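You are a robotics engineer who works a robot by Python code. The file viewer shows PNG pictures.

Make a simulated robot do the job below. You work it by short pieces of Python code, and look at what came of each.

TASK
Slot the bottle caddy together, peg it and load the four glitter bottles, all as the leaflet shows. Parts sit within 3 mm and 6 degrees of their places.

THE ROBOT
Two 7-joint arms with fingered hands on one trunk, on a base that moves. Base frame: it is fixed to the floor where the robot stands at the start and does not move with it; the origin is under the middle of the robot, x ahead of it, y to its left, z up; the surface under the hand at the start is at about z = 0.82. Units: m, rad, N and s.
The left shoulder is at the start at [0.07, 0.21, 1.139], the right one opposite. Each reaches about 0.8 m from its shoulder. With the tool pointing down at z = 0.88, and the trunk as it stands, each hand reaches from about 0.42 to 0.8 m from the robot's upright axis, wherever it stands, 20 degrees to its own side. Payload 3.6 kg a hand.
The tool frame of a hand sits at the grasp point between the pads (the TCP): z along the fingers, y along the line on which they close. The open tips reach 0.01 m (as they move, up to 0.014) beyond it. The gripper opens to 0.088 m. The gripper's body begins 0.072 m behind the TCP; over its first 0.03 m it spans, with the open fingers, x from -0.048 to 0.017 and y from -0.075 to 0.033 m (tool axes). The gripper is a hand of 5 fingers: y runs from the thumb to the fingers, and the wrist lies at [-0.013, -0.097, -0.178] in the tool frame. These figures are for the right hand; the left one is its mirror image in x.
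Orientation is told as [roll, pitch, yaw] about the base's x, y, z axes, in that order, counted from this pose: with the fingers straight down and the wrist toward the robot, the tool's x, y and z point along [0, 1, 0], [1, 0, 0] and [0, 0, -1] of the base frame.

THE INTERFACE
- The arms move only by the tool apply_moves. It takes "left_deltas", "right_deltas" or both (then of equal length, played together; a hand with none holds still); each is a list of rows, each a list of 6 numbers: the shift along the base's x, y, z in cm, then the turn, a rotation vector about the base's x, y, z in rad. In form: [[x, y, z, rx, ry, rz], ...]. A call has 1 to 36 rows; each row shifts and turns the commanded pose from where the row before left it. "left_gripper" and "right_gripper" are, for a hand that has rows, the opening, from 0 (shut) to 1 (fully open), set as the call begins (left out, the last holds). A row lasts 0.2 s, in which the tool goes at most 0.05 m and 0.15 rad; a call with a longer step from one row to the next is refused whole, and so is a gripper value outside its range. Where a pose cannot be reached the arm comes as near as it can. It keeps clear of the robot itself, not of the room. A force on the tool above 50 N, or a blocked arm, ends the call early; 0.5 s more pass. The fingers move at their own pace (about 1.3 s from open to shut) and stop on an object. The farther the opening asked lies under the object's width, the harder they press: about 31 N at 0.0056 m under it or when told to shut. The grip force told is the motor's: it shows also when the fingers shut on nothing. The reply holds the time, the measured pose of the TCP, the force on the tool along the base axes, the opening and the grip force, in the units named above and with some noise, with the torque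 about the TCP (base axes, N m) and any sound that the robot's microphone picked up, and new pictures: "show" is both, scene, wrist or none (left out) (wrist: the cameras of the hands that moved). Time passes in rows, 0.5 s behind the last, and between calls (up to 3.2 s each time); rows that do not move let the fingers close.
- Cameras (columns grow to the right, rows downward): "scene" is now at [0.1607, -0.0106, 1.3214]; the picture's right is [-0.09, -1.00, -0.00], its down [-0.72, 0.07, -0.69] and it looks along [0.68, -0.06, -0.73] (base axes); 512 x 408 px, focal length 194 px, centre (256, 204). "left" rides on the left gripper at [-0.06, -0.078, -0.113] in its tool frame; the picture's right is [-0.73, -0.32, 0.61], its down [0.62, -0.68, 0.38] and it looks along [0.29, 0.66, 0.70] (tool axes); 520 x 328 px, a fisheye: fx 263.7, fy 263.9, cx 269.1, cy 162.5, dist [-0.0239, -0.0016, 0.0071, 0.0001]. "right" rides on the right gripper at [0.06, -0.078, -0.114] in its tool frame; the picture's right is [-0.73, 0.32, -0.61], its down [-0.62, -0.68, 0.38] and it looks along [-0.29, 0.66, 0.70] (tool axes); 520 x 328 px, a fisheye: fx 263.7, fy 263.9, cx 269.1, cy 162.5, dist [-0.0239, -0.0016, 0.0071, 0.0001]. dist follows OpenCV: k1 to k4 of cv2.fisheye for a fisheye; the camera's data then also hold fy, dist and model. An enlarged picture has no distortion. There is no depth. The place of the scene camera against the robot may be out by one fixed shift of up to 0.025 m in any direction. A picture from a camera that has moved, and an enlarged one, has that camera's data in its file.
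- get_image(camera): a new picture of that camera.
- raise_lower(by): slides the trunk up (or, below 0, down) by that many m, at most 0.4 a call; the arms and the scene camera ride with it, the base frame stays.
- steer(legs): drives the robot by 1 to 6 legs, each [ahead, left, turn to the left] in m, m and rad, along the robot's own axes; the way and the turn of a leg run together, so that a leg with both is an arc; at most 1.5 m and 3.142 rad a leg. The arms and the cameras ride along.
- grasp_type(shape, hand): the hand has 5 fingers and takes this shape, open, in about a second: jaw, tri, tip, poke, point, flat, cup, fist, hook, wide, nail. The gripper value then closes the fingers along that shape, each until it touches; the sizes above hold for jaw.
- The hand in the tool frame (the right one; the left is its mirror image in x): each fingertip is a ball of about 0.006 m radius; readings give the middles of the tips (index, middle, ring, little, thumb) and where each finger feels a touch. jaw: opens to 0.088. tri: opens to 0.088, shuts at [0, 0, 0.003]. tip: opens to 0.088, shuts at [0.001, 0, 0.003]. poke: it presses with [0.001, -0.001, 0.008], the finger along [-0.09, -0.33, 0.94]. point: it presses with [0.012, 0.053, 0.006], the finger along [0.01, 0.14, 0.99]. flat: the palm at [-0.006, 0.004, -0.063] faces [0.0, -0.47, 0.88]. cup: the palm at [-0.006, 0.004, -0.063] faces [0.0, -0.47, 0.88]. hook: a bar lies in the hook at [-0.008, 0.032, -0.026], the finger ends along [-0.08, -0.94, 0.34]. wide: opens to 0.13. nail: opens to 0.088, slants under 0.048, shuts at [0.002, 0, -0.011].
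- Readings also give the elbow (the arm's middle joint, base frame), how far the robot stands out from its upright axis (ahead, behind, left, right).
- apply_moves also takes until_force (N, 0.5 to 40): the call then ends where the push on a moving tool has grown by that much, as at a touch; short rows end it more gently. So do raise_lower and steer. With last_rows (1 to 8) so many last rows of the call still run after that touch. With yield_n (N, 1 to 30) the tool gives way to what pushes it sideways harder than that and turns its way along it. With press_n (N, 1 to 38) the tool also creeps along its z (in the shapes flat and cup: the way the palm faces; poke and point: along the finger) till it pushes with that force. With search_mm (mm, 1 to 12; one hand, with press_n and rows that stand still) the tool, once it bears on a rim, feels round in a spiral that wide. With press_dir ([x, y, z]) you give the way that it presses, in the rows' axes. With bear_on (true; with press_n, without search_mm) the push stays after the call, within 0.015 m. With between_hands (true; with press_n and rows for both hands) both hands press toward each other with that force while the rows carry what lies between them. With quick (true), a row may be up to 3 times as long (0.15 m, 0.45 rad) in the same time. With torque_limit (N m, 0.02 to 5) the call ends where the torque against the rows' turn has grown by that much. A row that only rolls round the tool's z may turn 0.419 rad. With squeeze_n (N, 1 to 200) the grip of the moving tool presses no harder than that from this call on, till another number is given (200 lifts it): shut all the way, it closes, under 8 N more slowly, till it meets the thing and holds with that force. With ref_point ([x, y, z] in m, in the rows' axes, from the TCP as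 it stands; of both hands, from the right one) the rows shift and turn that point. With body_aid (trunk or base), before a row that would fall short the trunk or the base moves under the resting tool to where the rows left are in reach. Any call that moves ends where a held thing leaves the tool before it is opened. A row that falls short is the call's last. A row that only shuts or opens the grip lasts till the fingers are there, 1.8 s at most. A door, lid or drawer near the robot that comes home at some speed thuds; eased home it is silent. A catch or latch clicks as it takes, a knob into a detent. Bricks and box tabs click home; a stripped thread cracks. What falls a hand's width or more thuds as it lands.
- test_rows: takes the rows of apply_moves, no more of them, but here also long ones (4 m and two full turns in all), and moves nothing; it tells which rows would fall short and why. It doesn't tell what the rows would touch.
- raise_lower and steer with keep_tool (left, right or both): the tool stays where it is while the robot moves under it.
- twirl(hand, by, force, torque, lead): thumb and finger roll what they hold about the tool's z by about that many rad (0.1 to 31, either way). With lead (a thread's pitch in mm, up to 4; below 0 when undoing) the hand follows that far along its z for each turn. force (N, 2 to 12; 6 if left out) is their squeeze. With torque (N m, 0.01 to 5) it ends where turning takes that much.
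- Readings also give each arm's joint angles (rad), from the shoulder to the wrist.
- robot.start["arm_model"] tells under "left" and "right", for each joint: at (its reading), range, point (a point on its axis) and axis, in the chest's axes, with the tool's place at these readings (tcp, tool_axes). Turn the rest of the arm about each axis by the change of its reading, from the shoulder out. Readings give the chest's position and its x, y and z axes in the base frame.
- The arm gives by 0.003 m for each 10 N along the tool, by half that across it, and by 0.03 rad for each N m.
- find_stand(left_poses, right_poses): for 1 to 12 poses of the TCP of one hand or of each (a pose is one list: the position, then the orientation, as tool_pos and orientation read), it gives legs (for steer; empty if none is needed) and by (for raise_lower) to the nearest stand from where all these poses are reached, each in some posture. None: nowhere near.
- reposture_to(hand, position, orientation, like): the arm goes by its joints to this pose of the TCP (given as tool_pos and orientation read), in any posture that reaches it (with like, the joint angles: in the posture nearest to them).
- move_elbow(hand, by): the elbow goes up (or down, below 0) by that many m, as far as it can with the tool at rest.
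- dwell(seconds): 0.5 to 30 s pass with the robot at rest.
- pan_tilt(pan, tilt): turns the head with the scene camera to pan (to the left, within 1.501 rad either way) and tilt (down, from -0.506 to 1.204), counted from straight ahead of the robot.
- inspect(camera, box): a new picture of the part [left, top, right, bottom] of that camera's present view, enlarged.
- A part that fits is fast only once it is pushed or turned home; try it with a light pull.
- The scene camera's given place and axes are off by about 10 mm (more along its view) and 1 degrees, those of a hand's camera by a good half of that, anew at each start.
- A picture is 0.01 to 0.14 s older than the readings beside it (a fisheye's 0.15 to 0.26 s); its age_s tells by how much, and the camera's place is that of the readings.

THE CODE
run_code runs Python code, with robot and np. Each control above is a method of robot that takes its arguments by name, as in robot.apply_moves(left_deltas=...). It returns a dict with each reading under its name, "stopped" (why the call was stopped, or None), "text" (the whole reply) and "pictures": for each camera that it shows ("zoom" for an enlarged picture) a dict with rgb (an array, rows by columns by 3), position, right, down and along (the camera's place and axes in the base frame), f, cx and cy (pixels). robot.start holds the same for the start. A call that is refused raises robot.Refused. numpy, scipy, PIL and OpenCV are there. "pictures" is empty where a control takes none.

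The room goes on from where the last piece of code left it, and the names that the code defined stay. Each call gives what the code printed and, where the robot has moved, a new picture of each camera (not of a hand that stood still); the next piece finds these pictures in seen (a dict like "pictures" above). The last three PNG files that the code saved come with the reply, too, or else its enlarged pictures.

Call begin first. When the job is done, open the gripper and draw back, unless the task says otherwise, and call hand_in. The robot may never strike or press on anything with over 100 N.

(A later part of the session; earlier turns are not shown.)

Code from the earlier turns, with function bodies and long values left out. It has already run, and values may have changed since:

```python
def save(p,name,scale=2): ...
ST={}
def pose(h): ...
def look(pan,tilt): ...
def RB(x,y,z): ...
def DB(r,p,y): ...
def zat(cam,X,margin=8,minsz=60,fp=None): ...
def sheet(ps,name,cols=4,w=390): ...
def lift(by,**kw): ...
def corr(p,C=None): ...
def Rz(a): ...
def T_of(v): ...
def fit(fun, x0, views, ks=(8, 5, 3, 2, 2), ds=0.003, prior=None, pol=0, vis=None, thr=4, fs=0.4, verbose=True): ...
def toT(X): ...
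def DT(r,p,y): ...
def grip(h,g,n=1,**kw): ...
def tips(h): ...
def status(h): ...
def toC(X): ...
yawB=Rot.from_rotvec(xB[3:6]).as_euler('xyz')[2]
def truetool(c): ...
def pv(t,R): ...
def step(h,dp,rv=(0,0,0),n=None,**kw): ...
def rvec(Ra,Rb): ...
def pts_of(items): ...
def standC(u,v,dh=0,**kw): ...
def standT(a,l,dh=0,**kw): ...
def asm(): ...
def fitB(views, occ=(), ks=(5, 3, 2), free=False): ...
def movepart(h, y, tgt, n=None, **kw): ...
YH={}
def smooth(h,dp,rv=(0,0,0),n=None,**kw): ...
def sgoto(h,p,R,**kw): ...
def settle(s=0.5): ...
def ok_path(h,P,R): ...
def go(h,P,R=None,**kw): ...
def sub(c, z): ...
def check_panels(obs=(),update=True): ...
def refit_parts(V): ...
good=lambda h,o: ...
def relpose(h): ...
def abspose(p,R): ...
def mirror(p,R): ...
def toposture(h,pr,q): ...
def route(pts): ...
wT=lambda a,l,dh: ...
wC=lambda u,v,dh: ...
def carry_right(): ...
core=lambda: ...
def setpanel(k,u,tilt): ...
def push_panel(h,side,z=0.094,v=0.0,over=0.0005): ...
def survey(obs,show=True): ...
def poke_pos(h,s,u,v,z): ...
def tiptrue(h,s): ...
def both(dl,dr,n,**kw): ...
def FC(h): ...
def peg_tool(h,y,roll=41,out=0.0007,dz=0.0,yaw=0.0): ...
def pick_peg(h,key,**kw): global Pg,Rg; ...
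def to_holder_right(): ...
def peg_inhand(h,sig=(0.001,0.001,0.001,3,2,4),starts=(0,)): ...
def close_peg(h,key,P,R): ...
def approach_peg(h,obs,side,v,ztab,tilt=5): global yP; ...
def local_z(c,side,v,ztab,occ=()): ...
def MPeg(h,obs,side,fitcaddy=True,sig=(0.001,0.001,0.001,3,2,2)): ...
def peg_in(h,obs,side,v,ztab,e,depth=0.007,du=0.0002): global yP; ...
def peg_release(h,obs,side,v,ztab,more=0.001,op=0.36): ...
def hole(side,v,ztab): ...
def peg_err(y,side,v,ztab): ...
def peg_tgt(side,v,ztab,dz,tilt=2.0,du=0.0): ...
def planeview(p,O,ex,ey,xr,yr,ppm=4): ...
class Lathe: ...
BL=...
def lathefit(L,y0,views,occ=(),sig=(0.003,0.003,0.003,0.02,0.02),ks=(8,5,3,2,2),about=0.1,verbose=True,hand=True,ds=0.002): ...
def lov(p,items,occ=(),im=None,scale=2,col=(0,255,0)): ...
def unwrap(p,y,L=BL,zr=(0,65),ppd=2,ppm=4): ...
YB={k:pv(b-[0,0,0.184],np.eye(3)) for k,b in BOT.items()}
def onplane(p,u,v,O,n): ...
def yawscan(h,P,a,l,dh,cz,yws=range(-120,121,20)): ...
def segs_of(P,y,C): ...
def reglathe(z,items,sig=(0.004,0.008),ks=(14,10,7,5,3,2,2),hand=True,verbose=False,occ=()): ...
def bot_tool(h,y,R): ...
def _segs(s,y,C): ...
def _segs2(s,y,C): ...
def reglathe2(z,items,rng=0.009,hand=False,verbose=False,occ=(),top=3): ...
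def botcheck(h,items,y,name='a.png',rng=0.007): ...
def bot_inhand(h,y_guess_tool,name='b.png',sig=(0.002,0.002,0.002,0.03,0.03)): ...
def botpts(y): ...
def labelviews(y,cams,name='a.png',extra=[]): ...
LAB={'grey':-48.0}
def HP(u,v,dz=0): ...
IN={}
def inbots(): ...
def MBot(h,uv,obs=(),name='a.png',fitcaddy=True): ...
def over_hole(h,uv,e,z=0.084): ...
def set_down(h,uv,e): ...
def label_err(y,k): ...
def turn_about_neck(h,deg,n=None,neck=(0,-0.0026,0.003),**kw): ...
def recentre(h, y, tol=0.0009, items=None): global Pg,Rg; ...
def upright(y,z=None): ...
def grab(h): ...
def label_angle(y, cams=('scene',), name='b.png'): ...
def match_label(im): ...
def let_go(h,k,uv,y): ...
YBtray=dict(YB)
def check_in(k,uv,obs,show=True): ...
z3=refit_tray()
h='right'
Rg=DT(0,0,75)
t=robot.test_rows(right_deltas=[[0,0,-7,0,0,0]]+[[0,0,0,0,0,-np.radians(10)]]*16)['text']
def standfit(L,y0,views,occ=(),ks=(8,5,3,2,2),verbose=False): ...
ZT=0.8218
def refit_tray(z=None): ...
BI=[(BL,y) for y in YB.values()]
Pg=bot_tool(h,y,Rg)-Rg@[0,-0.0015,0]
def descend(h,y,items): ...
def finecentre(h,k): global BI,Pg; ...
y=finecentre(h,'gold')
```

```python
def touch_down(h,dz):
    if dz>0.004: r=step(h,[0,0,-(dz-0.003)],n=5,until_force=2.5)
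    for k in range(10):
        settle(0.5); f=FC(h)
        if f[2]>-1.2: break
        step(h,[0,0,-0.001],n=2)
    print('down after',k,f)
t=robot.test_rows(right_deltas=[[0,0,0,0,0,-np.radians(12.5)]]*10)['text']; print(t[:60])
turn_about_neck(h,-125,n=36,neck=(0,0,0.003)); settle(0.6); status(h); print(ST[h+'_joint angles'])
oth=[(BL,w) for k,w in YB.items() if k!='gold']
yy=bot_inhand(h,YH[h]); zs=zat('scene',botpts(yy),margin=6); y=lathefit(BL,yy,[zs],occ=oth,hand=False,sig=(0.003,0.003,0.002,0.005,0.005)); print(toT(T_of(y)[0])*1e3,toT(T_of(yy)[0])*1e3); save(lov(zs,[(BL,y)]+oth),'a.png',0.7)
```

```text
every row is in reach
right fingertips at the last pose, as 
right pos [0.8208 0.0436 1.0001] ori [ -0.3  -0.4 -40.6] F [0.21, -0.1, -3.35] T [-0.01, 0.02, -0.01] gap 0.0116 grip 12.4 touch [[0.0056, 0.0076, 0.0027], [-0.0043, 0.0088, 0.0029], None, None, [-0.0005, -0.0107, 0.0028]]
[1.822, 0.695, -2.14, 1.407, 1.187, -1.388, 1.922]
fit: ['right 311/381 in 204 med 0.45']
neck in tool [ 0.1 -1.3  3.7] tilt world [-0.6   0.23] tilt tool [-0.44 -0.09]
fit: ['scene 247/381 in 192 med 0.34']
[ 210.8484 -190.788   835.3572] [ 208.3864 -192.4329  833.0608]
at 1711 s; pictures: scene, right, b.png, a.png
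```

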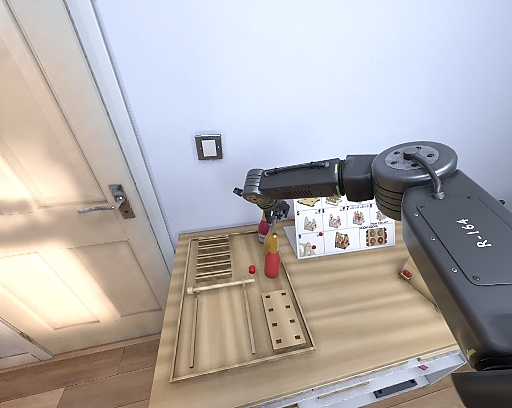

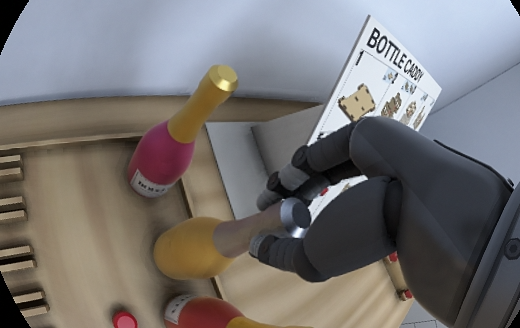

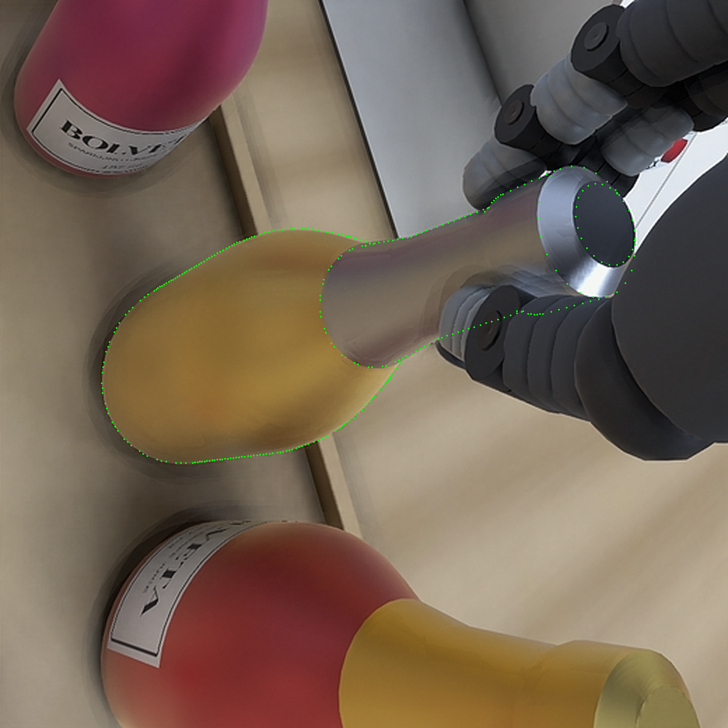

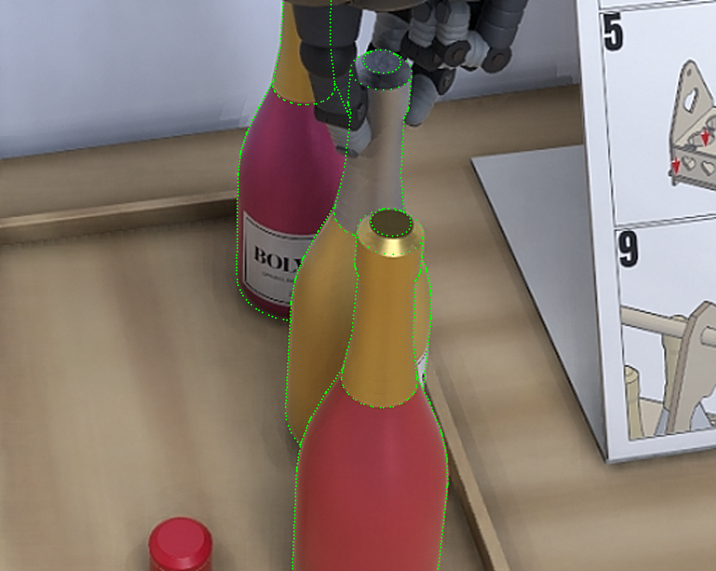

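```python
touch_down(h,T_of(y)[0][2]-ZT-0.001)
YB['gold']=upright(y,ZT)
grip(h,0.0,n=2,squeeze_n=4); grip(h,0.3,n=2); grip(h,0.5,n=2); settle(0.5); status(h)
r=turn_about_neck(h,125,n=24,neck=(0,0,0.003),until_force=3); print(r['stopped'])
BI=[(BL,w) for w in YB.values()]; Rg=DT(0,0,75); Pg=bot_tool(h,YB['gold'],Rg); P,R=botcheck(h,BI,YB['gold']); y=finecentre(h,'gold')
save(unwrap(botcheck.c,y,ppd=4),'b.png',1)
```

```text
down after 4 [0.7 0.1 1.4]
right pos [0.8205 0.0441 0.9901] ori [ -0.3  -0.4 -40.6] F [-0.09, 0.0, 0.17] T [0.02, 0.03, 0.01] gap 0.0418 grip 0.0 touch None
None
med 0.58 n 535 true-read [2.7 3.6 0.4] err(tool xy, z) [-0.7  0.2 -0.2] [-0.29 -0.35 -0.03]
fit: ['right 329/380 in 140 med 0.79']
gold [ 210.5 -191.5  821.8] err [-0.8 -0.5 -0.2]
med 0.56 n 585 true-read [3.5 1.  0.5] err(tool xy, z) [ 0.1 -0.9  0.1] [ 0.21 -0.47 -0.18]
fit: ['right 344/380 in 197 med 0.61']
gold [ 210.3 -191.9  821.8] err [ 0.  -0.5  0.1]
at 1730 s; pictures: scene, right, a.png, b.png
```

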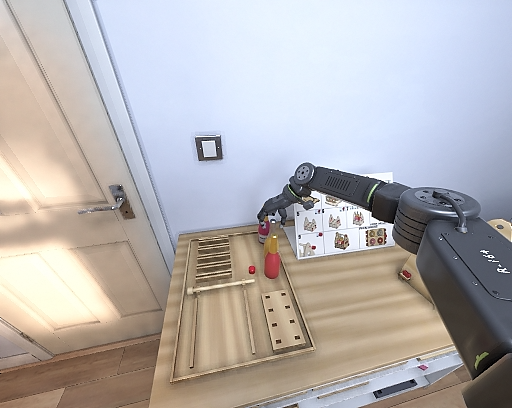

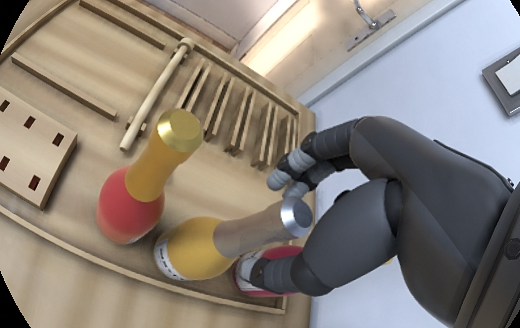

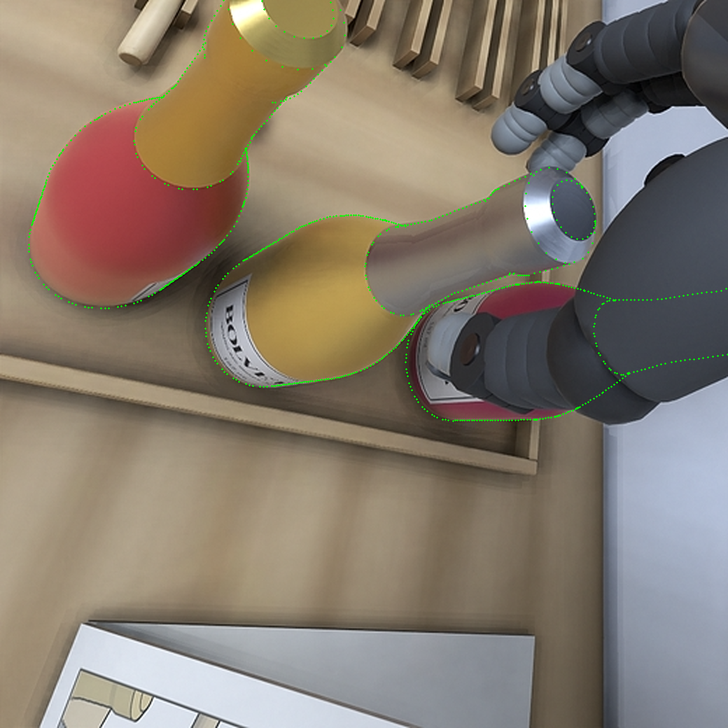

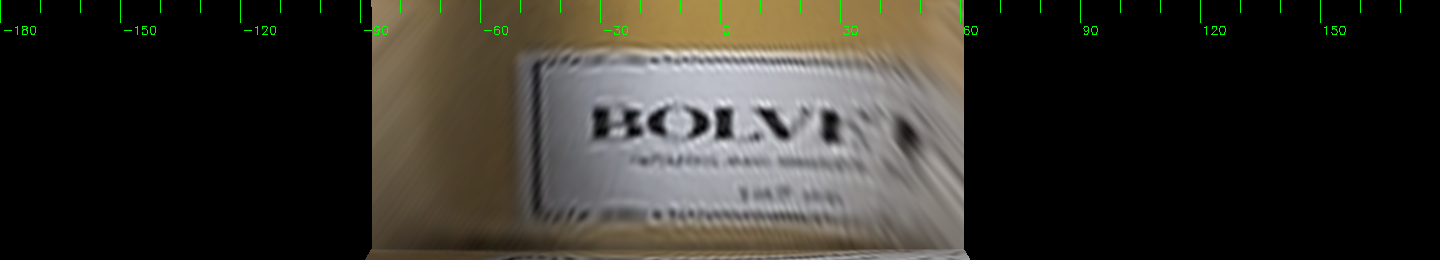

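```python
LAB['gold']=17.0
grab(h); r=smooth(h,[0,0,0.012],n=6); settle(0.6); status(h); assert FC(h)[2]<-2.5
r=smooth(h,[0,0,0.07],n=10,until_force=4); assert not r['stopped']
lift(0.14); print(ST['chest position'],pose(h)[0]); yy=bot_inhand(h,YH[h],name=None)
Pt,Rt=RB(0.50,-0.07,1.21),DB(0,0,12); assert ok_path(h,Pt,Rt)[0]; sgoto(h,Pt,Rt,n=26); settle(0.6); status(h); yy=bot_inhand(h,YH[h]); del YB['gold']
```

```text
right pos [0.8197 0.0471 0.9859] ori [-0.3 -0.7 84.1] F [-0.8, 0.25, -0.06] T [0.02, -0.02, -0.02] gap 0.0132 grip 12.5 touch [[0.0058, 0.0075, 0.0026], [-0.0054, 0.0082, 0.003], None, None, [-0.0013, -0.0101, 0.0024]]
right pos [0.8194 0.0455 0.9985] ori [-0.3 -0.7 84.1] F [-0.28, 0.24, -3.82] T [0.02, 0.01, 0.01] gap 0.0128 grip 11.3 touch [[0.0053, 0.0075, 0.0031], [-0.0065, 0.0078, 0.0029], None, None, [-0.0009, -0.0108, 0.0021]]
[0.1259, 0.1002, 1.3631] [0.818  0.0474 1.2061]
fit: ['right 313/381 in 211 med 0.40']
neck in tool [ 0.6 -1.4  2.5] tilt world [-0.54 -0.52] tilt tool [ 0.35 -0.01]
right err [-0.5 -1.9  1.7] 0.5 q [1.953, 0.663, -1.913, 2.089, 1.138, -1.127, 1.351]
right pos [0.6057 0.2367 1.2115] ori [-0.3  0.2 36.8] F [-0.14, -0.09, -3.44] T [-0.02, -0.04, 0.01] gap 0.0119 grip 11.8 touch [[0.0063, 0.0077, 0.0031], [-0.0045, 0.0076, 0.0039], None, None, [-0.0013, -0.0103, 0.0025]]
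fit: ['right 306/381 in 196 med 0.51']
neck in tool [ 1.1 -1.2  2.7] tilt world [0.68 0.42] tilt tool [-0.37  0.66]
at 1750 s; pictures: scene, right, left, b.png
```

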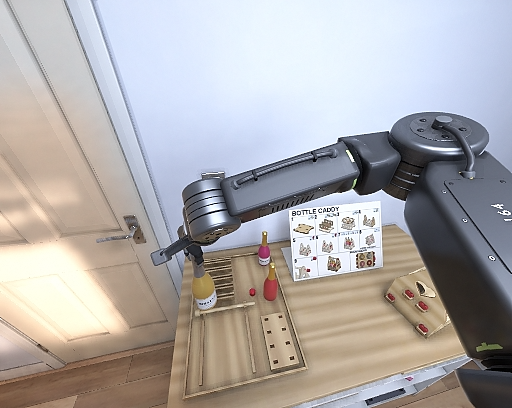

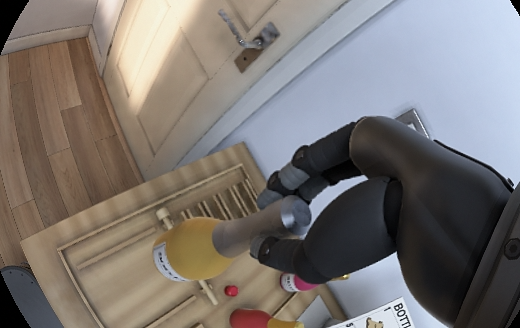

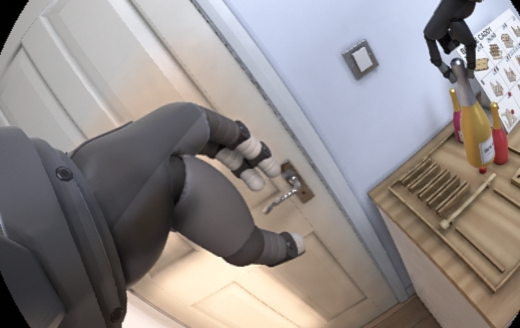

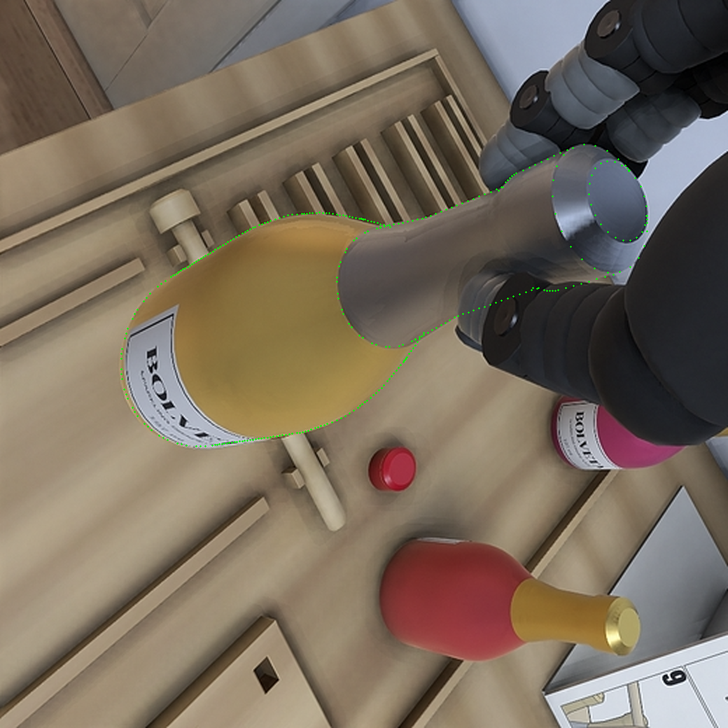

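```python
route([wT(-0.70,-0.08,12),wC(-0.09,-0.78,0)]); print(toC(pose(h)[0]))
standC(-0.09,-0.62,0); print(toC(pose(h)[0])); standC(-0.09,-0.55,0); print(toC(pose(h)[0])); lift(-0.08); look(-0.1,0.8); settle(0.7)
uv=(-0.04,0.036); y,e=MBot(h,uv); ims=label_angle(y,('scene',h)); print([match_label(i) for i in ims], label_err(y,'gold'))
```

```text
[-0.0218 -0.2826  1.2118]
edge clearance 0.465
base [ 0.0808 -0.6371  0.349 ] asked [ 0.0824 -0.6419  0.3527]
[-0.0166 -0.1246  1.2142]
edge clearance 0.397
base [ 0.1477 -0.6236  0.356 ] asked [ 0.1481 -0.6177  0.3527]
[-0.0143 -0.0539  1.2132]
reg 0.20 bot 0.49 caddy [0.1 0.1] bottom err [ 26.  -87.4 126.4] tilt [-0.39 -0.09] F [-0.   0.  -3.7] neck [-0.4 -0.4  5.1]
[(np.float64(26.8), 0.94), (np.float64(26.8), 0.86)] 0.9053039915256704
at 1764 s; pictures: scene, right, left, a.png, b.png
```

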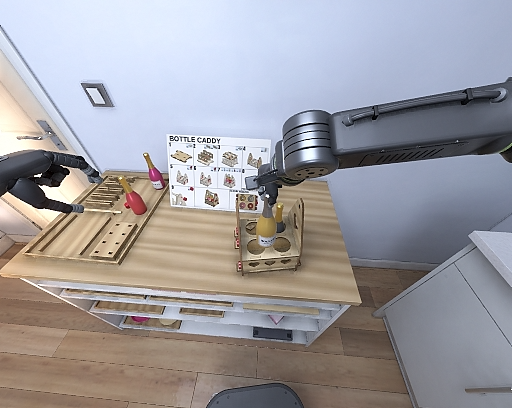

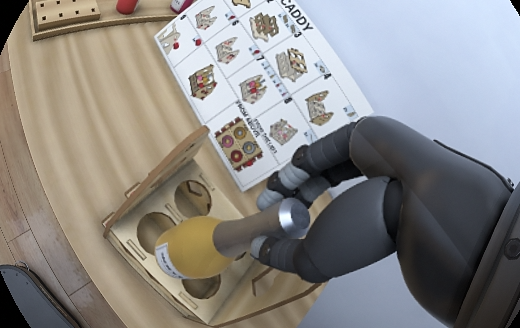

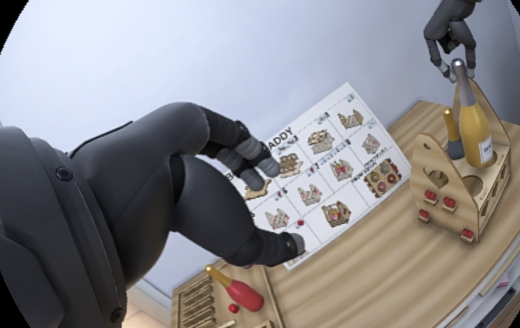

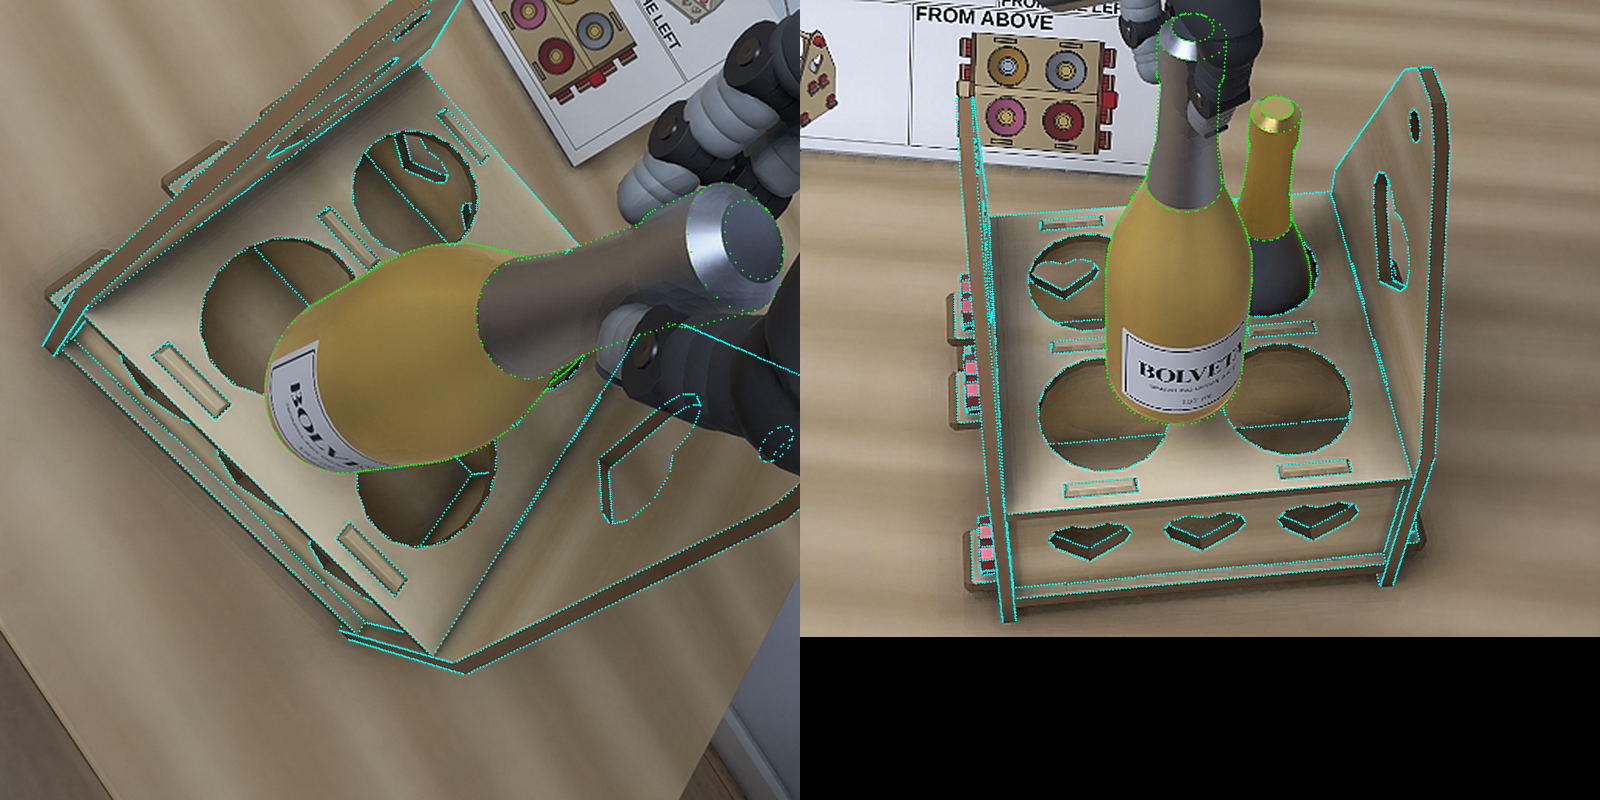

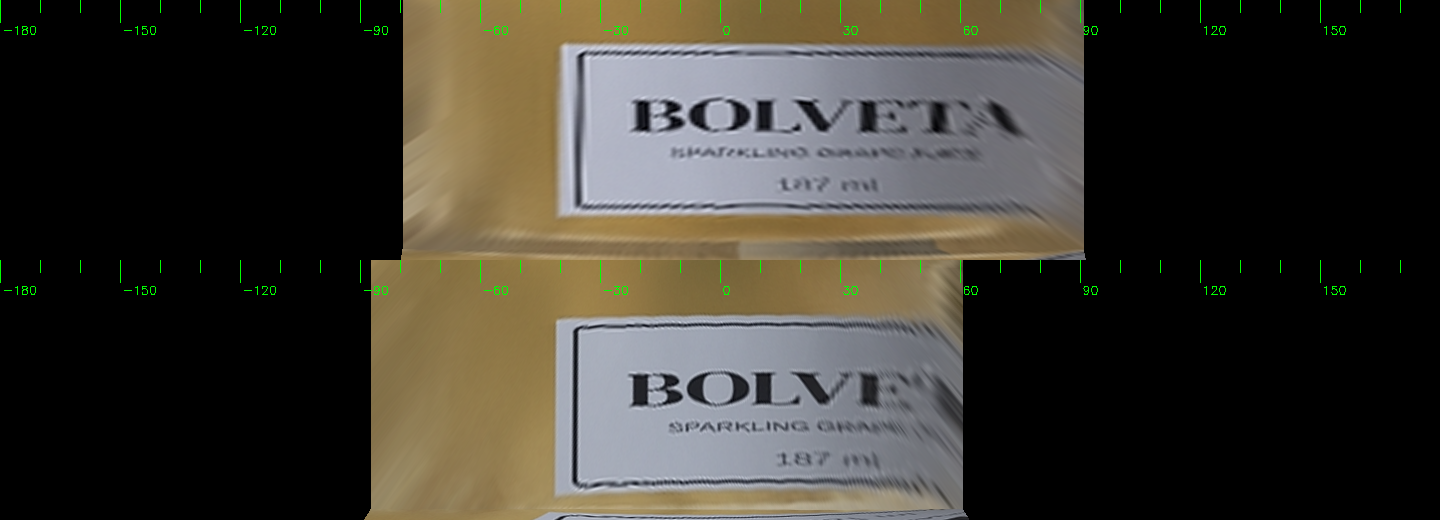

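```python
def fix_label(h,k,y,uv,tol=0.8):
    for i in range(3):
        ims=label_angle(y,('scene',h)); m=[match_label(i) for i in ims]; good=[a for a,s in m if s>0.7]; LAB[k]=float(np.mean(good)); le=label_err(y,k); print(m,'label err %.1f'%le)
        if abs(le)<tol: break
        turn_about_neck(h,-le,n=max(3,int(abs(le)/2.5)),neck=(0,0,0.003)); settle(0.6); y,e=MBot(h,uv,name=None,fitcaddy=False)
    return y,(T_of(y)[0]-HP(*uv))@Rz(yawB)
y,e=fix_label(h,'gold',y,uv)
y,e=over_hole(h,uv,e); ims=label_angle(y,('scene',h)); print([match_label(i) for i in ims], label_err(y,'gold'))
```

```text
[(np.float64(26.8), 0.94), (np.float64(26.8), 0.86)] label err 10.7
reg 0.20 bot 0.50 caddy [0. 0.] bottom err [ 26.  -88.5 127.1] tilt [-0.67  0.05] F [ 0.3  0.3 -3.5] neck [-0.1 -0.8  4.6]
[(np.float64(26.0), 0.95), (np.float64(27.2), 0.78)] label err -0.0
reg 0.24 bot 0.44 caddy [-0.1 -0.1] bottom err [-0.8 -1.2 90.8] tilt [-0.35  0.72] F [-0.  -0.  -3.7] neck [ 0.1 -0.7  5.1]
reg 0.23 bot 0.43 caddy [0. 0.] bottom err [ 1.6 -3.8 84.2] tilt [-1.11  2.16] F [-0.  -0.3 -3.8] neck [ 0.2 -0.5  4.8]
reg 0.24 bot 0.41 caddy [0. 0.] bottom err [-1.5  2.9 84. ] tilt [-0.43  1.08] F [ 0.1 -0.3 -3.6] neck [-0.  -0.7  5. ]
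reg 0.23 bot 0.39 caddy [0. 0.] bottom err [ 1.   1.4 84.4] tilt [-0.62  0.7 ] F [-0.1 -0.4 -3.4] neck [-0.1 -0.7  5.1]
reg 0.23 bot 0.39 caddy [0. 0.] bottom err [-0.2 -1.1 83.7] tilt [-0.52  0.99] F [-0.2  0.2 -3.7] neck [-0.1 -0.5  5.3]
[(np.float64(26.2), 0.95), (np.float64(26.8), 0.82)] -0.013044739055544596
at 1777 s; pictures: scene, right, a.png, b.png
```

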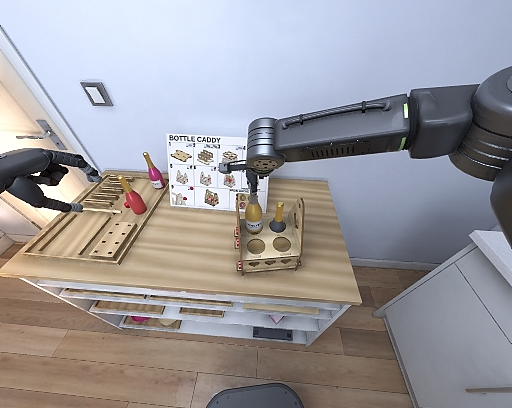

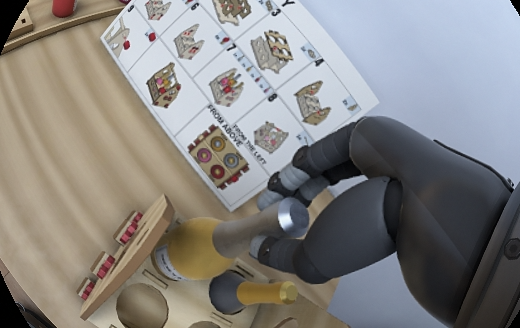

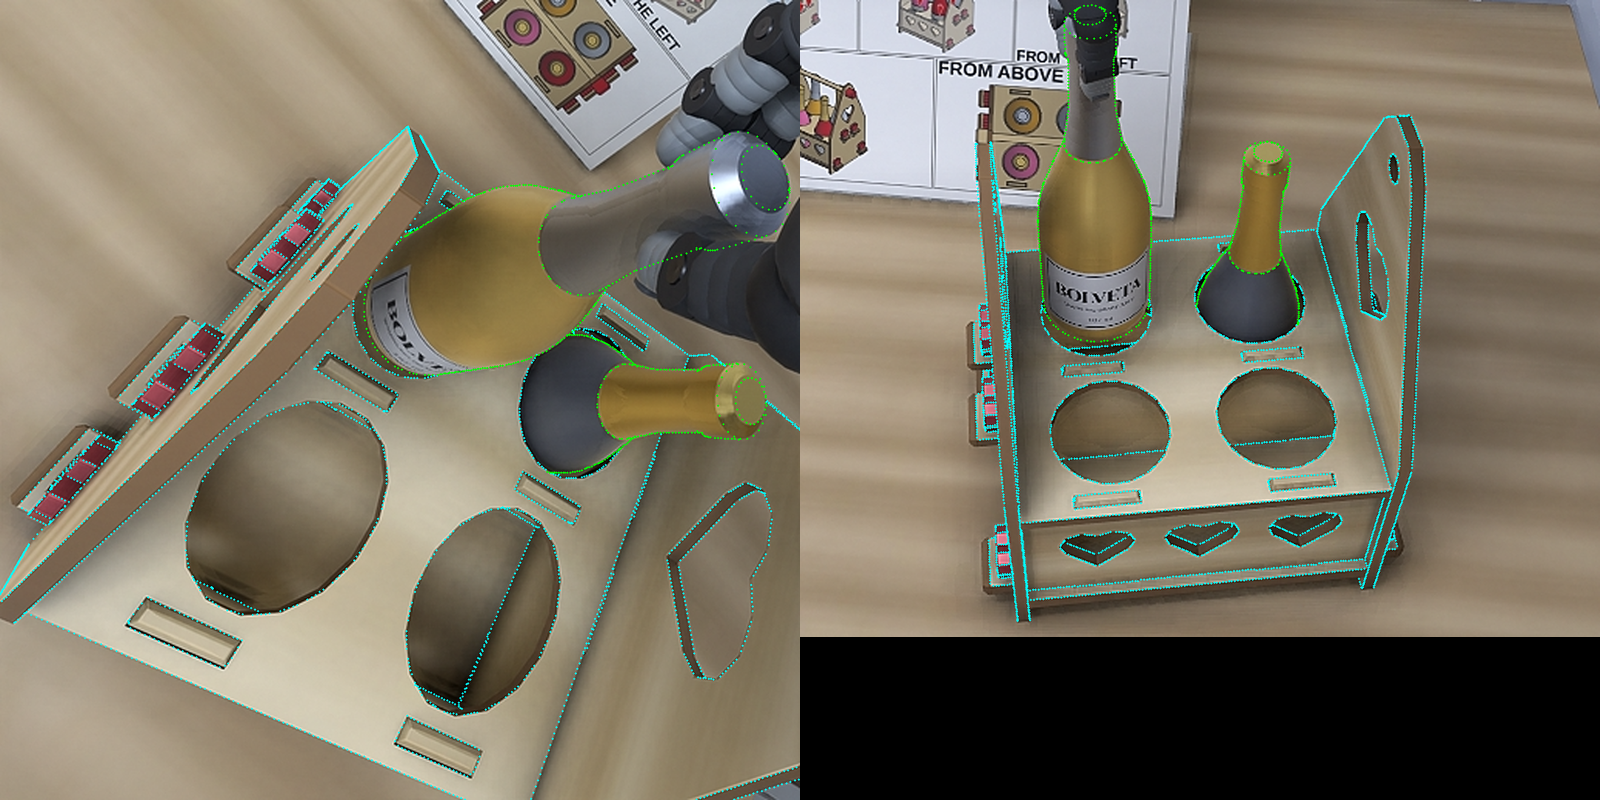

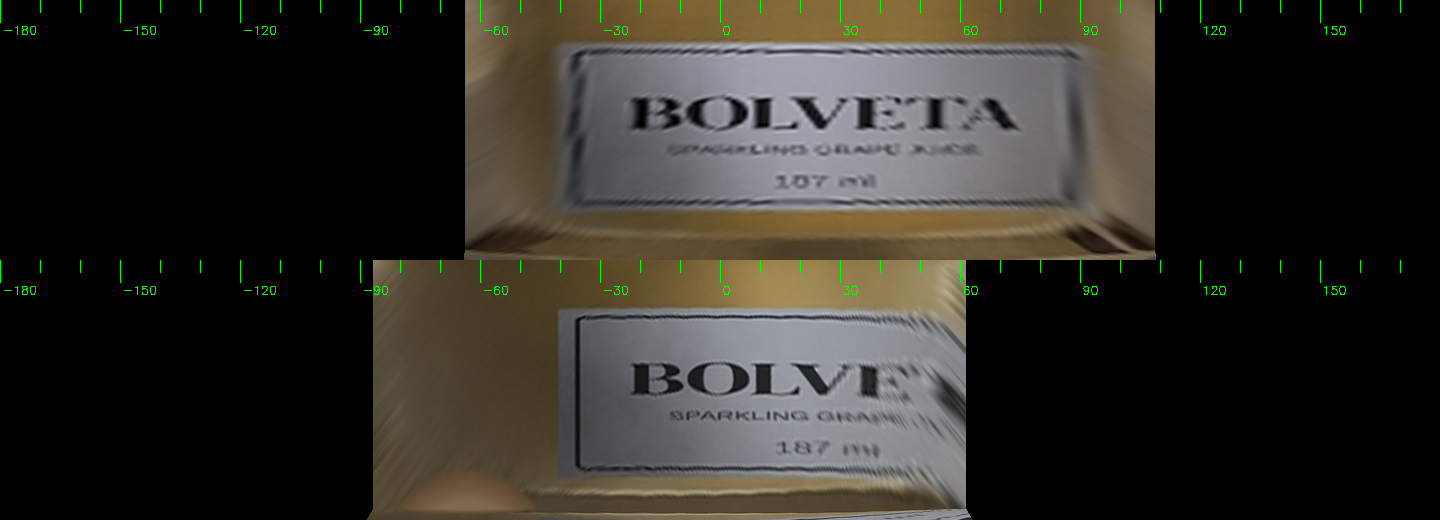

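```python
r=lift(-0.04,until_force=2.5); assert not r['stopped']; settle(0.6); y,e=MBot(h,uv,name=None); ims=label_angle(y,('scene',h)); print([match_label(i) for i in ims], label_err(y,'gold'))
y,e=set_down(h,uv,e); print('label',label_err(y,'gold'))
```

```text
reg 0.26 bot 0.41 caddy [0.  0.1] bottom err [-0.3 -1.9 43.6] tilt [-0.48  1.43] F [-0.4  0.1 -3.6] neck [-0.1 -0.4  5.3]
[(np.float64(26.8), 0.88), (np.float64(26.8), 0.73)] -0.010132185044881226
reg 0.27 bot 0.37 caddy [-0. -0.] bottom err [-1.  -2.7  2.9] tilt [-0.42  1.56] F [-0.4 -0.  -3.7] neck [-0.  -0.5  5.3]
None [ 0.1  0.  -2.4]
None [-0.1 -0.4 -1.5]
None [ 0.1 -0.7  0.4]
reg 0.27 bot 0.40 caddy [0. 0.] bottom err [-0.7 -2.7 -0.4] tilt [-0.34  1.55] F [ 0.1 -0.7  0.4] neck [-0.1 -0.4  4.9]
label -0.013276276854526259
at 1788 s; pictures: scene, right, left, b.png, a.png
```

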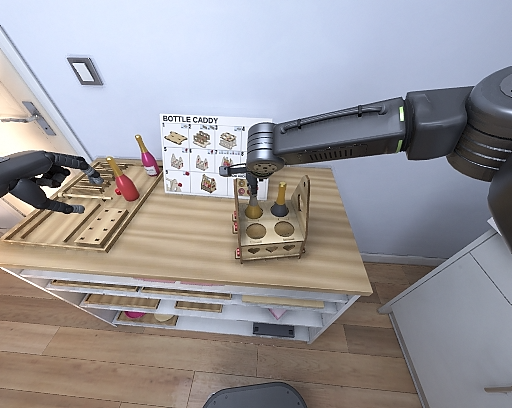

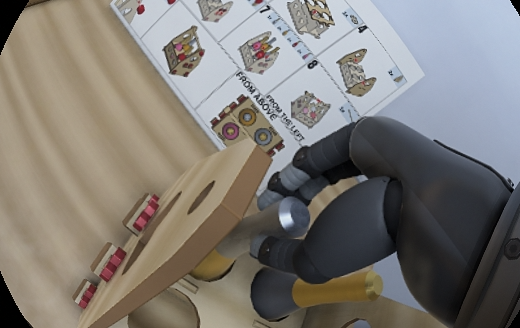

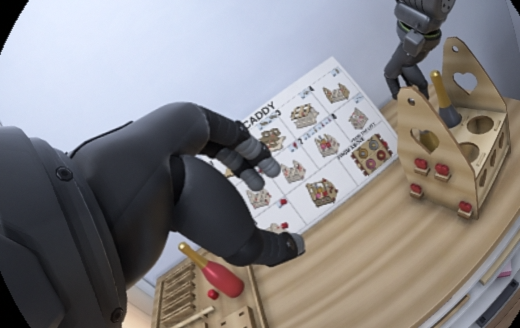

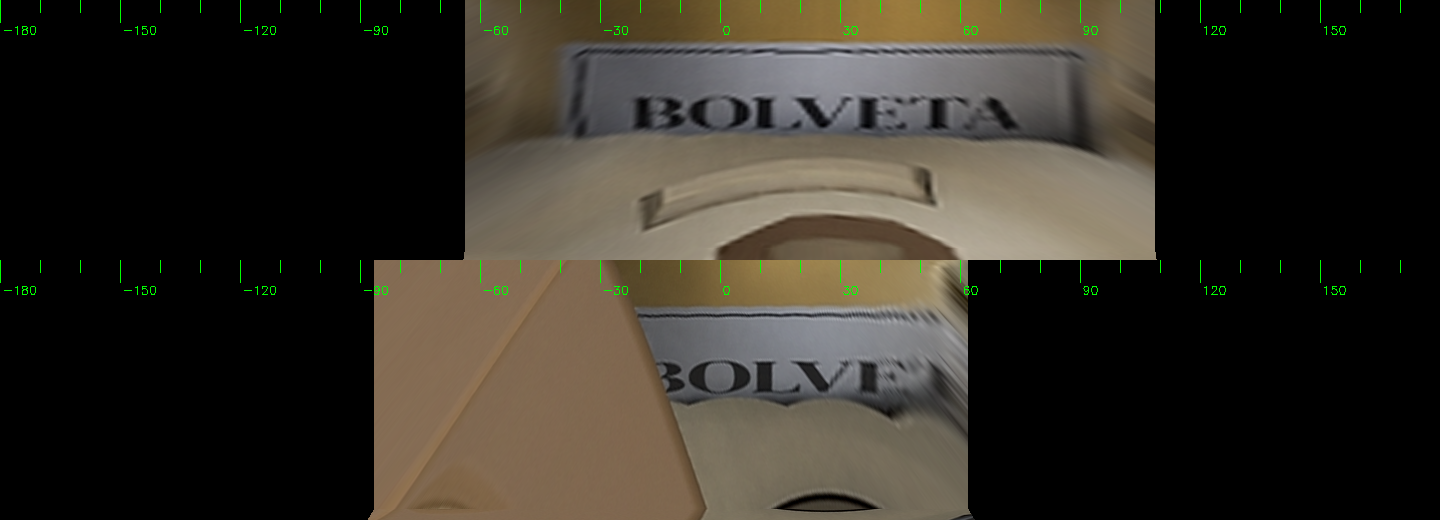

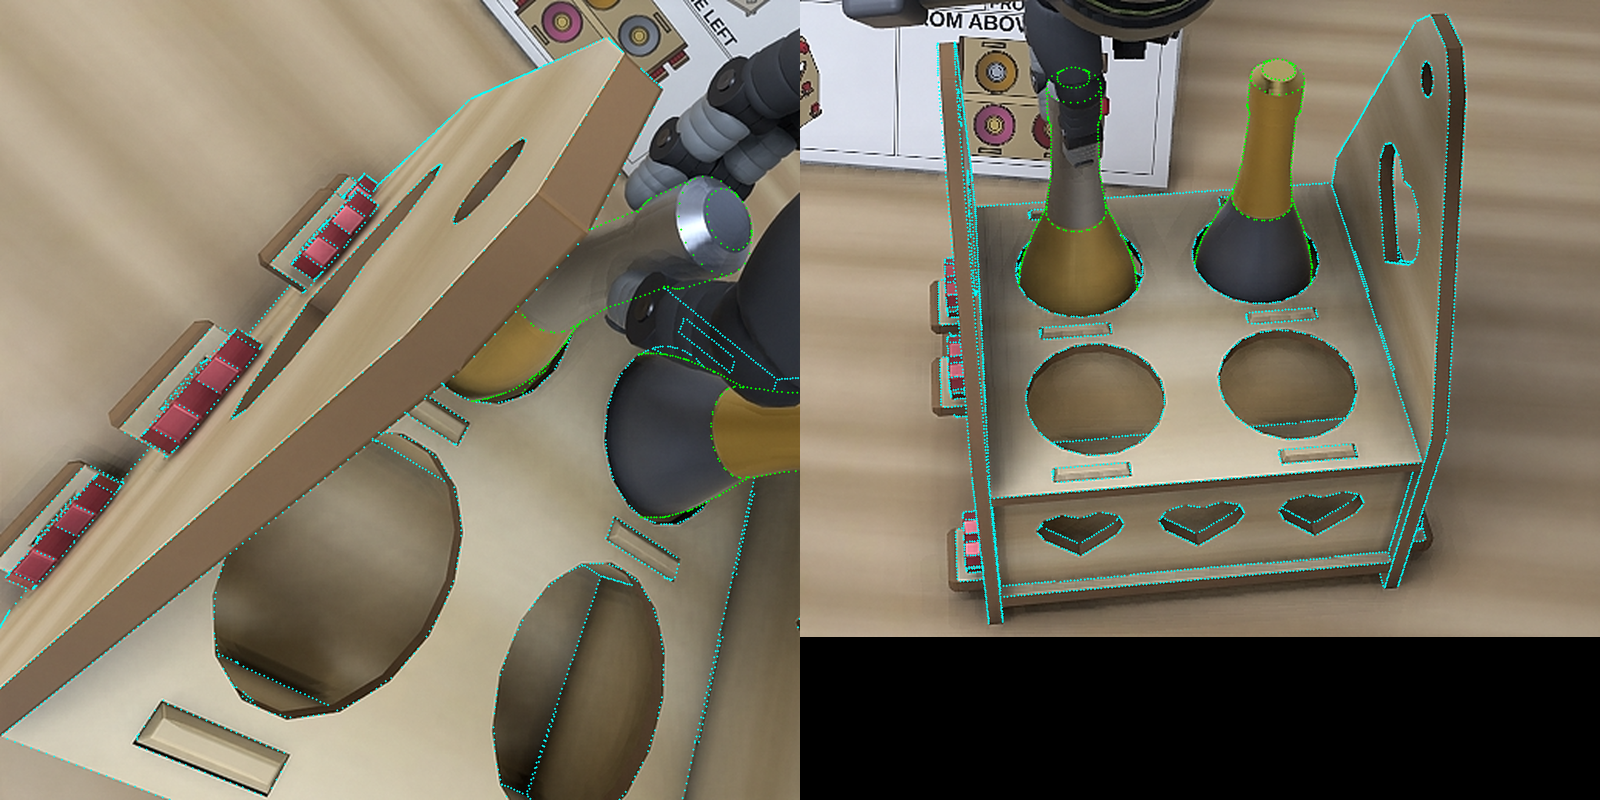

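```python
def straighten(h,uv,y,z=0.004,tol=0.0009):
    for k in range(4):
        t,R=T_of(y); e=(t-HP(*uv))@Rz(yawB); top=e[:2]+(R[:,2]@Rz(yawB))[:2]*0.07
        if np.linalg.norm(e[:2])<tol and np.linalg.norm(top)<tol*1.3: break
        a=np.arctan2(R[1,0],R[0,0]); movepart(h,y,pv(HP(*uv,z),Rz(a)),n=3); settle(0.6); y,e=MBot(h,uv,name=None,fitcaddy=False)
    return y,(T_of(y)[0]-HP(*uv))@Rz(yawB)
lift(0.006); settle(0.5); y,e=MBot(h,uv,name=None); y,e=straighten(h,uv,y,z=0.005)
```

```text
reg 0.27 bot 0.41 caddy [ 0.  -0.1] bottom err [ 0.1 -2.3  4. ] tilt [-0.91  1.48] F [-0.2 -0.3 -3.3] neck [ 0.3 -0.3  5.2]
reg 0.26 bot 0.37 caddy [0. 0.] bottom err [ 0.7 -0.6  4.1] tilt [-0.17  0.26] F [ 0.   0.3 -3.8] neck [ 0.2 -0.1  5.5]
reg 0.25 bot 0.36 caddy [0. 0.] bottom err [ 0.2 -1.3  5.5] tilt [-0.15  0.27] F [-0.1  0.2 -3.4] neck [ 0.3 -0.2  5.4]
reg 0.26 bot 0.44 caddy [0. 0.] bottom err [-0.7 -0.1  5. ] tilt [0.15 0.04] F [-0.3  0.  -3.3] neck [ 0.2 -0.4  5.1]
at 1794 s; pictures: scene, right, left, 3446_zoom.png, 3451_zoom.png, 3453_zoom.png
```

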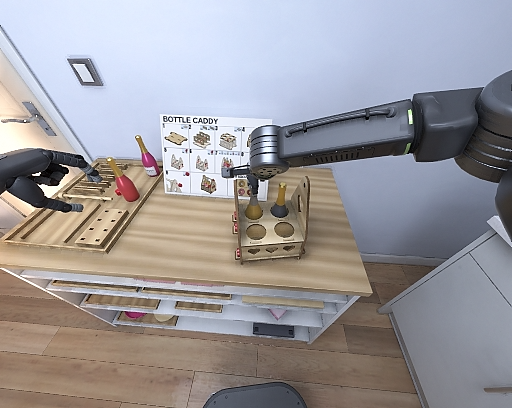

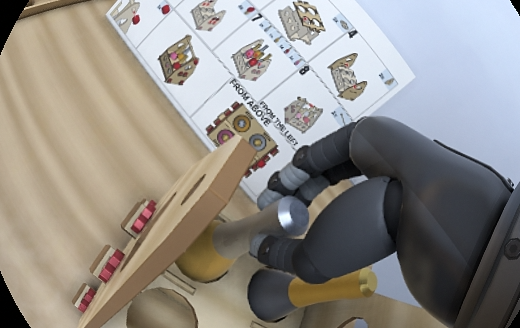

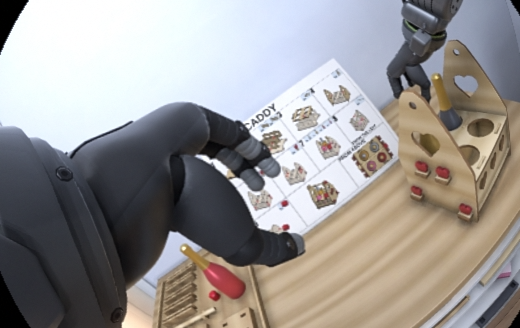

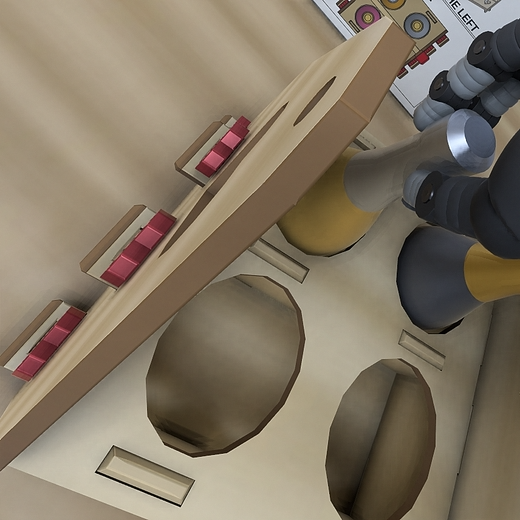

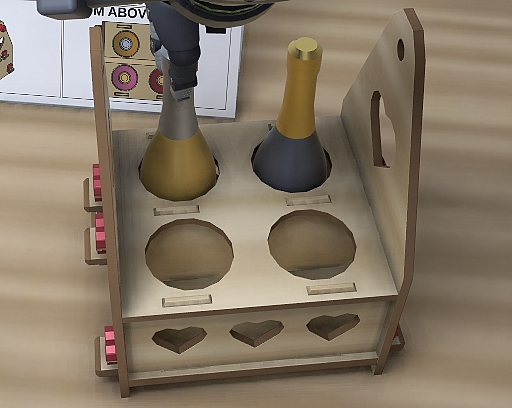

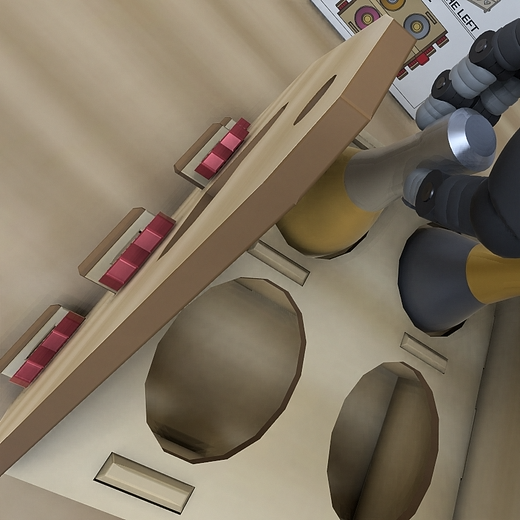

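```python
def trunk_down(h,uv,e):
    r=lift(-(e[2]+0.0005)); settle(0.6); print(FC(h))
    for k in range(4):
        if FC(h)[2]>-1.5: break
        lift(-0.001); settle(0.6); print(FC(h))
    return MBot(h,uv,name=None,fitcaddy=False)
def let_go(h,k,uv,y):
    grip(h,0.0,n=2,squeeze_n=4); grip(h,0.3,n=2); grip(h,0.45,n=2); settle(0.5)
    r=lift(0.11,until_force=3); assert not r['stopped'],r['stopped']; settle(0.6); IN[k]=tuple(toC(T_of(y)[0])[:2])
    fitB([zat('scene',np.r_[pts_of(asm()),botpts(y)],margin=2)],occ=inbots()); check_in(k,uv,[h])
y,e=trunk_down(h,uv,e); print(label_err(y,'gold')); assert FC(h)[2]>-1.5 and abs(e[2])<0.002; let_go(h,'gold',uv,y)
```

```text
[-0.1  0.4 -3.8]
[-0.1  0.3 -1.9]
[-0.   0.3  0.8]
reg 0.25 bot 0.46 caddy [0. 0.] bottom err [ 0.4 -0.2 -0.6] tilt [0.01 0.08] F [-0.   0.3  0.8] neck [-0.1 -0.4  4.5]
0.03858316971252407
fit: ['scene 2651/7813 in 2207 med 0.27']
caddy moved [0.01 0.14] mm 0.02 deg
fit: ['scene 229/376 in 144 med 0.46', 'right 189/376 in 112 med 0.47']
gold err [ 0.3 -0.  -0.8] tilt [0. 0.]
at 1812 s; pictures: scene, right, left, a.png
```

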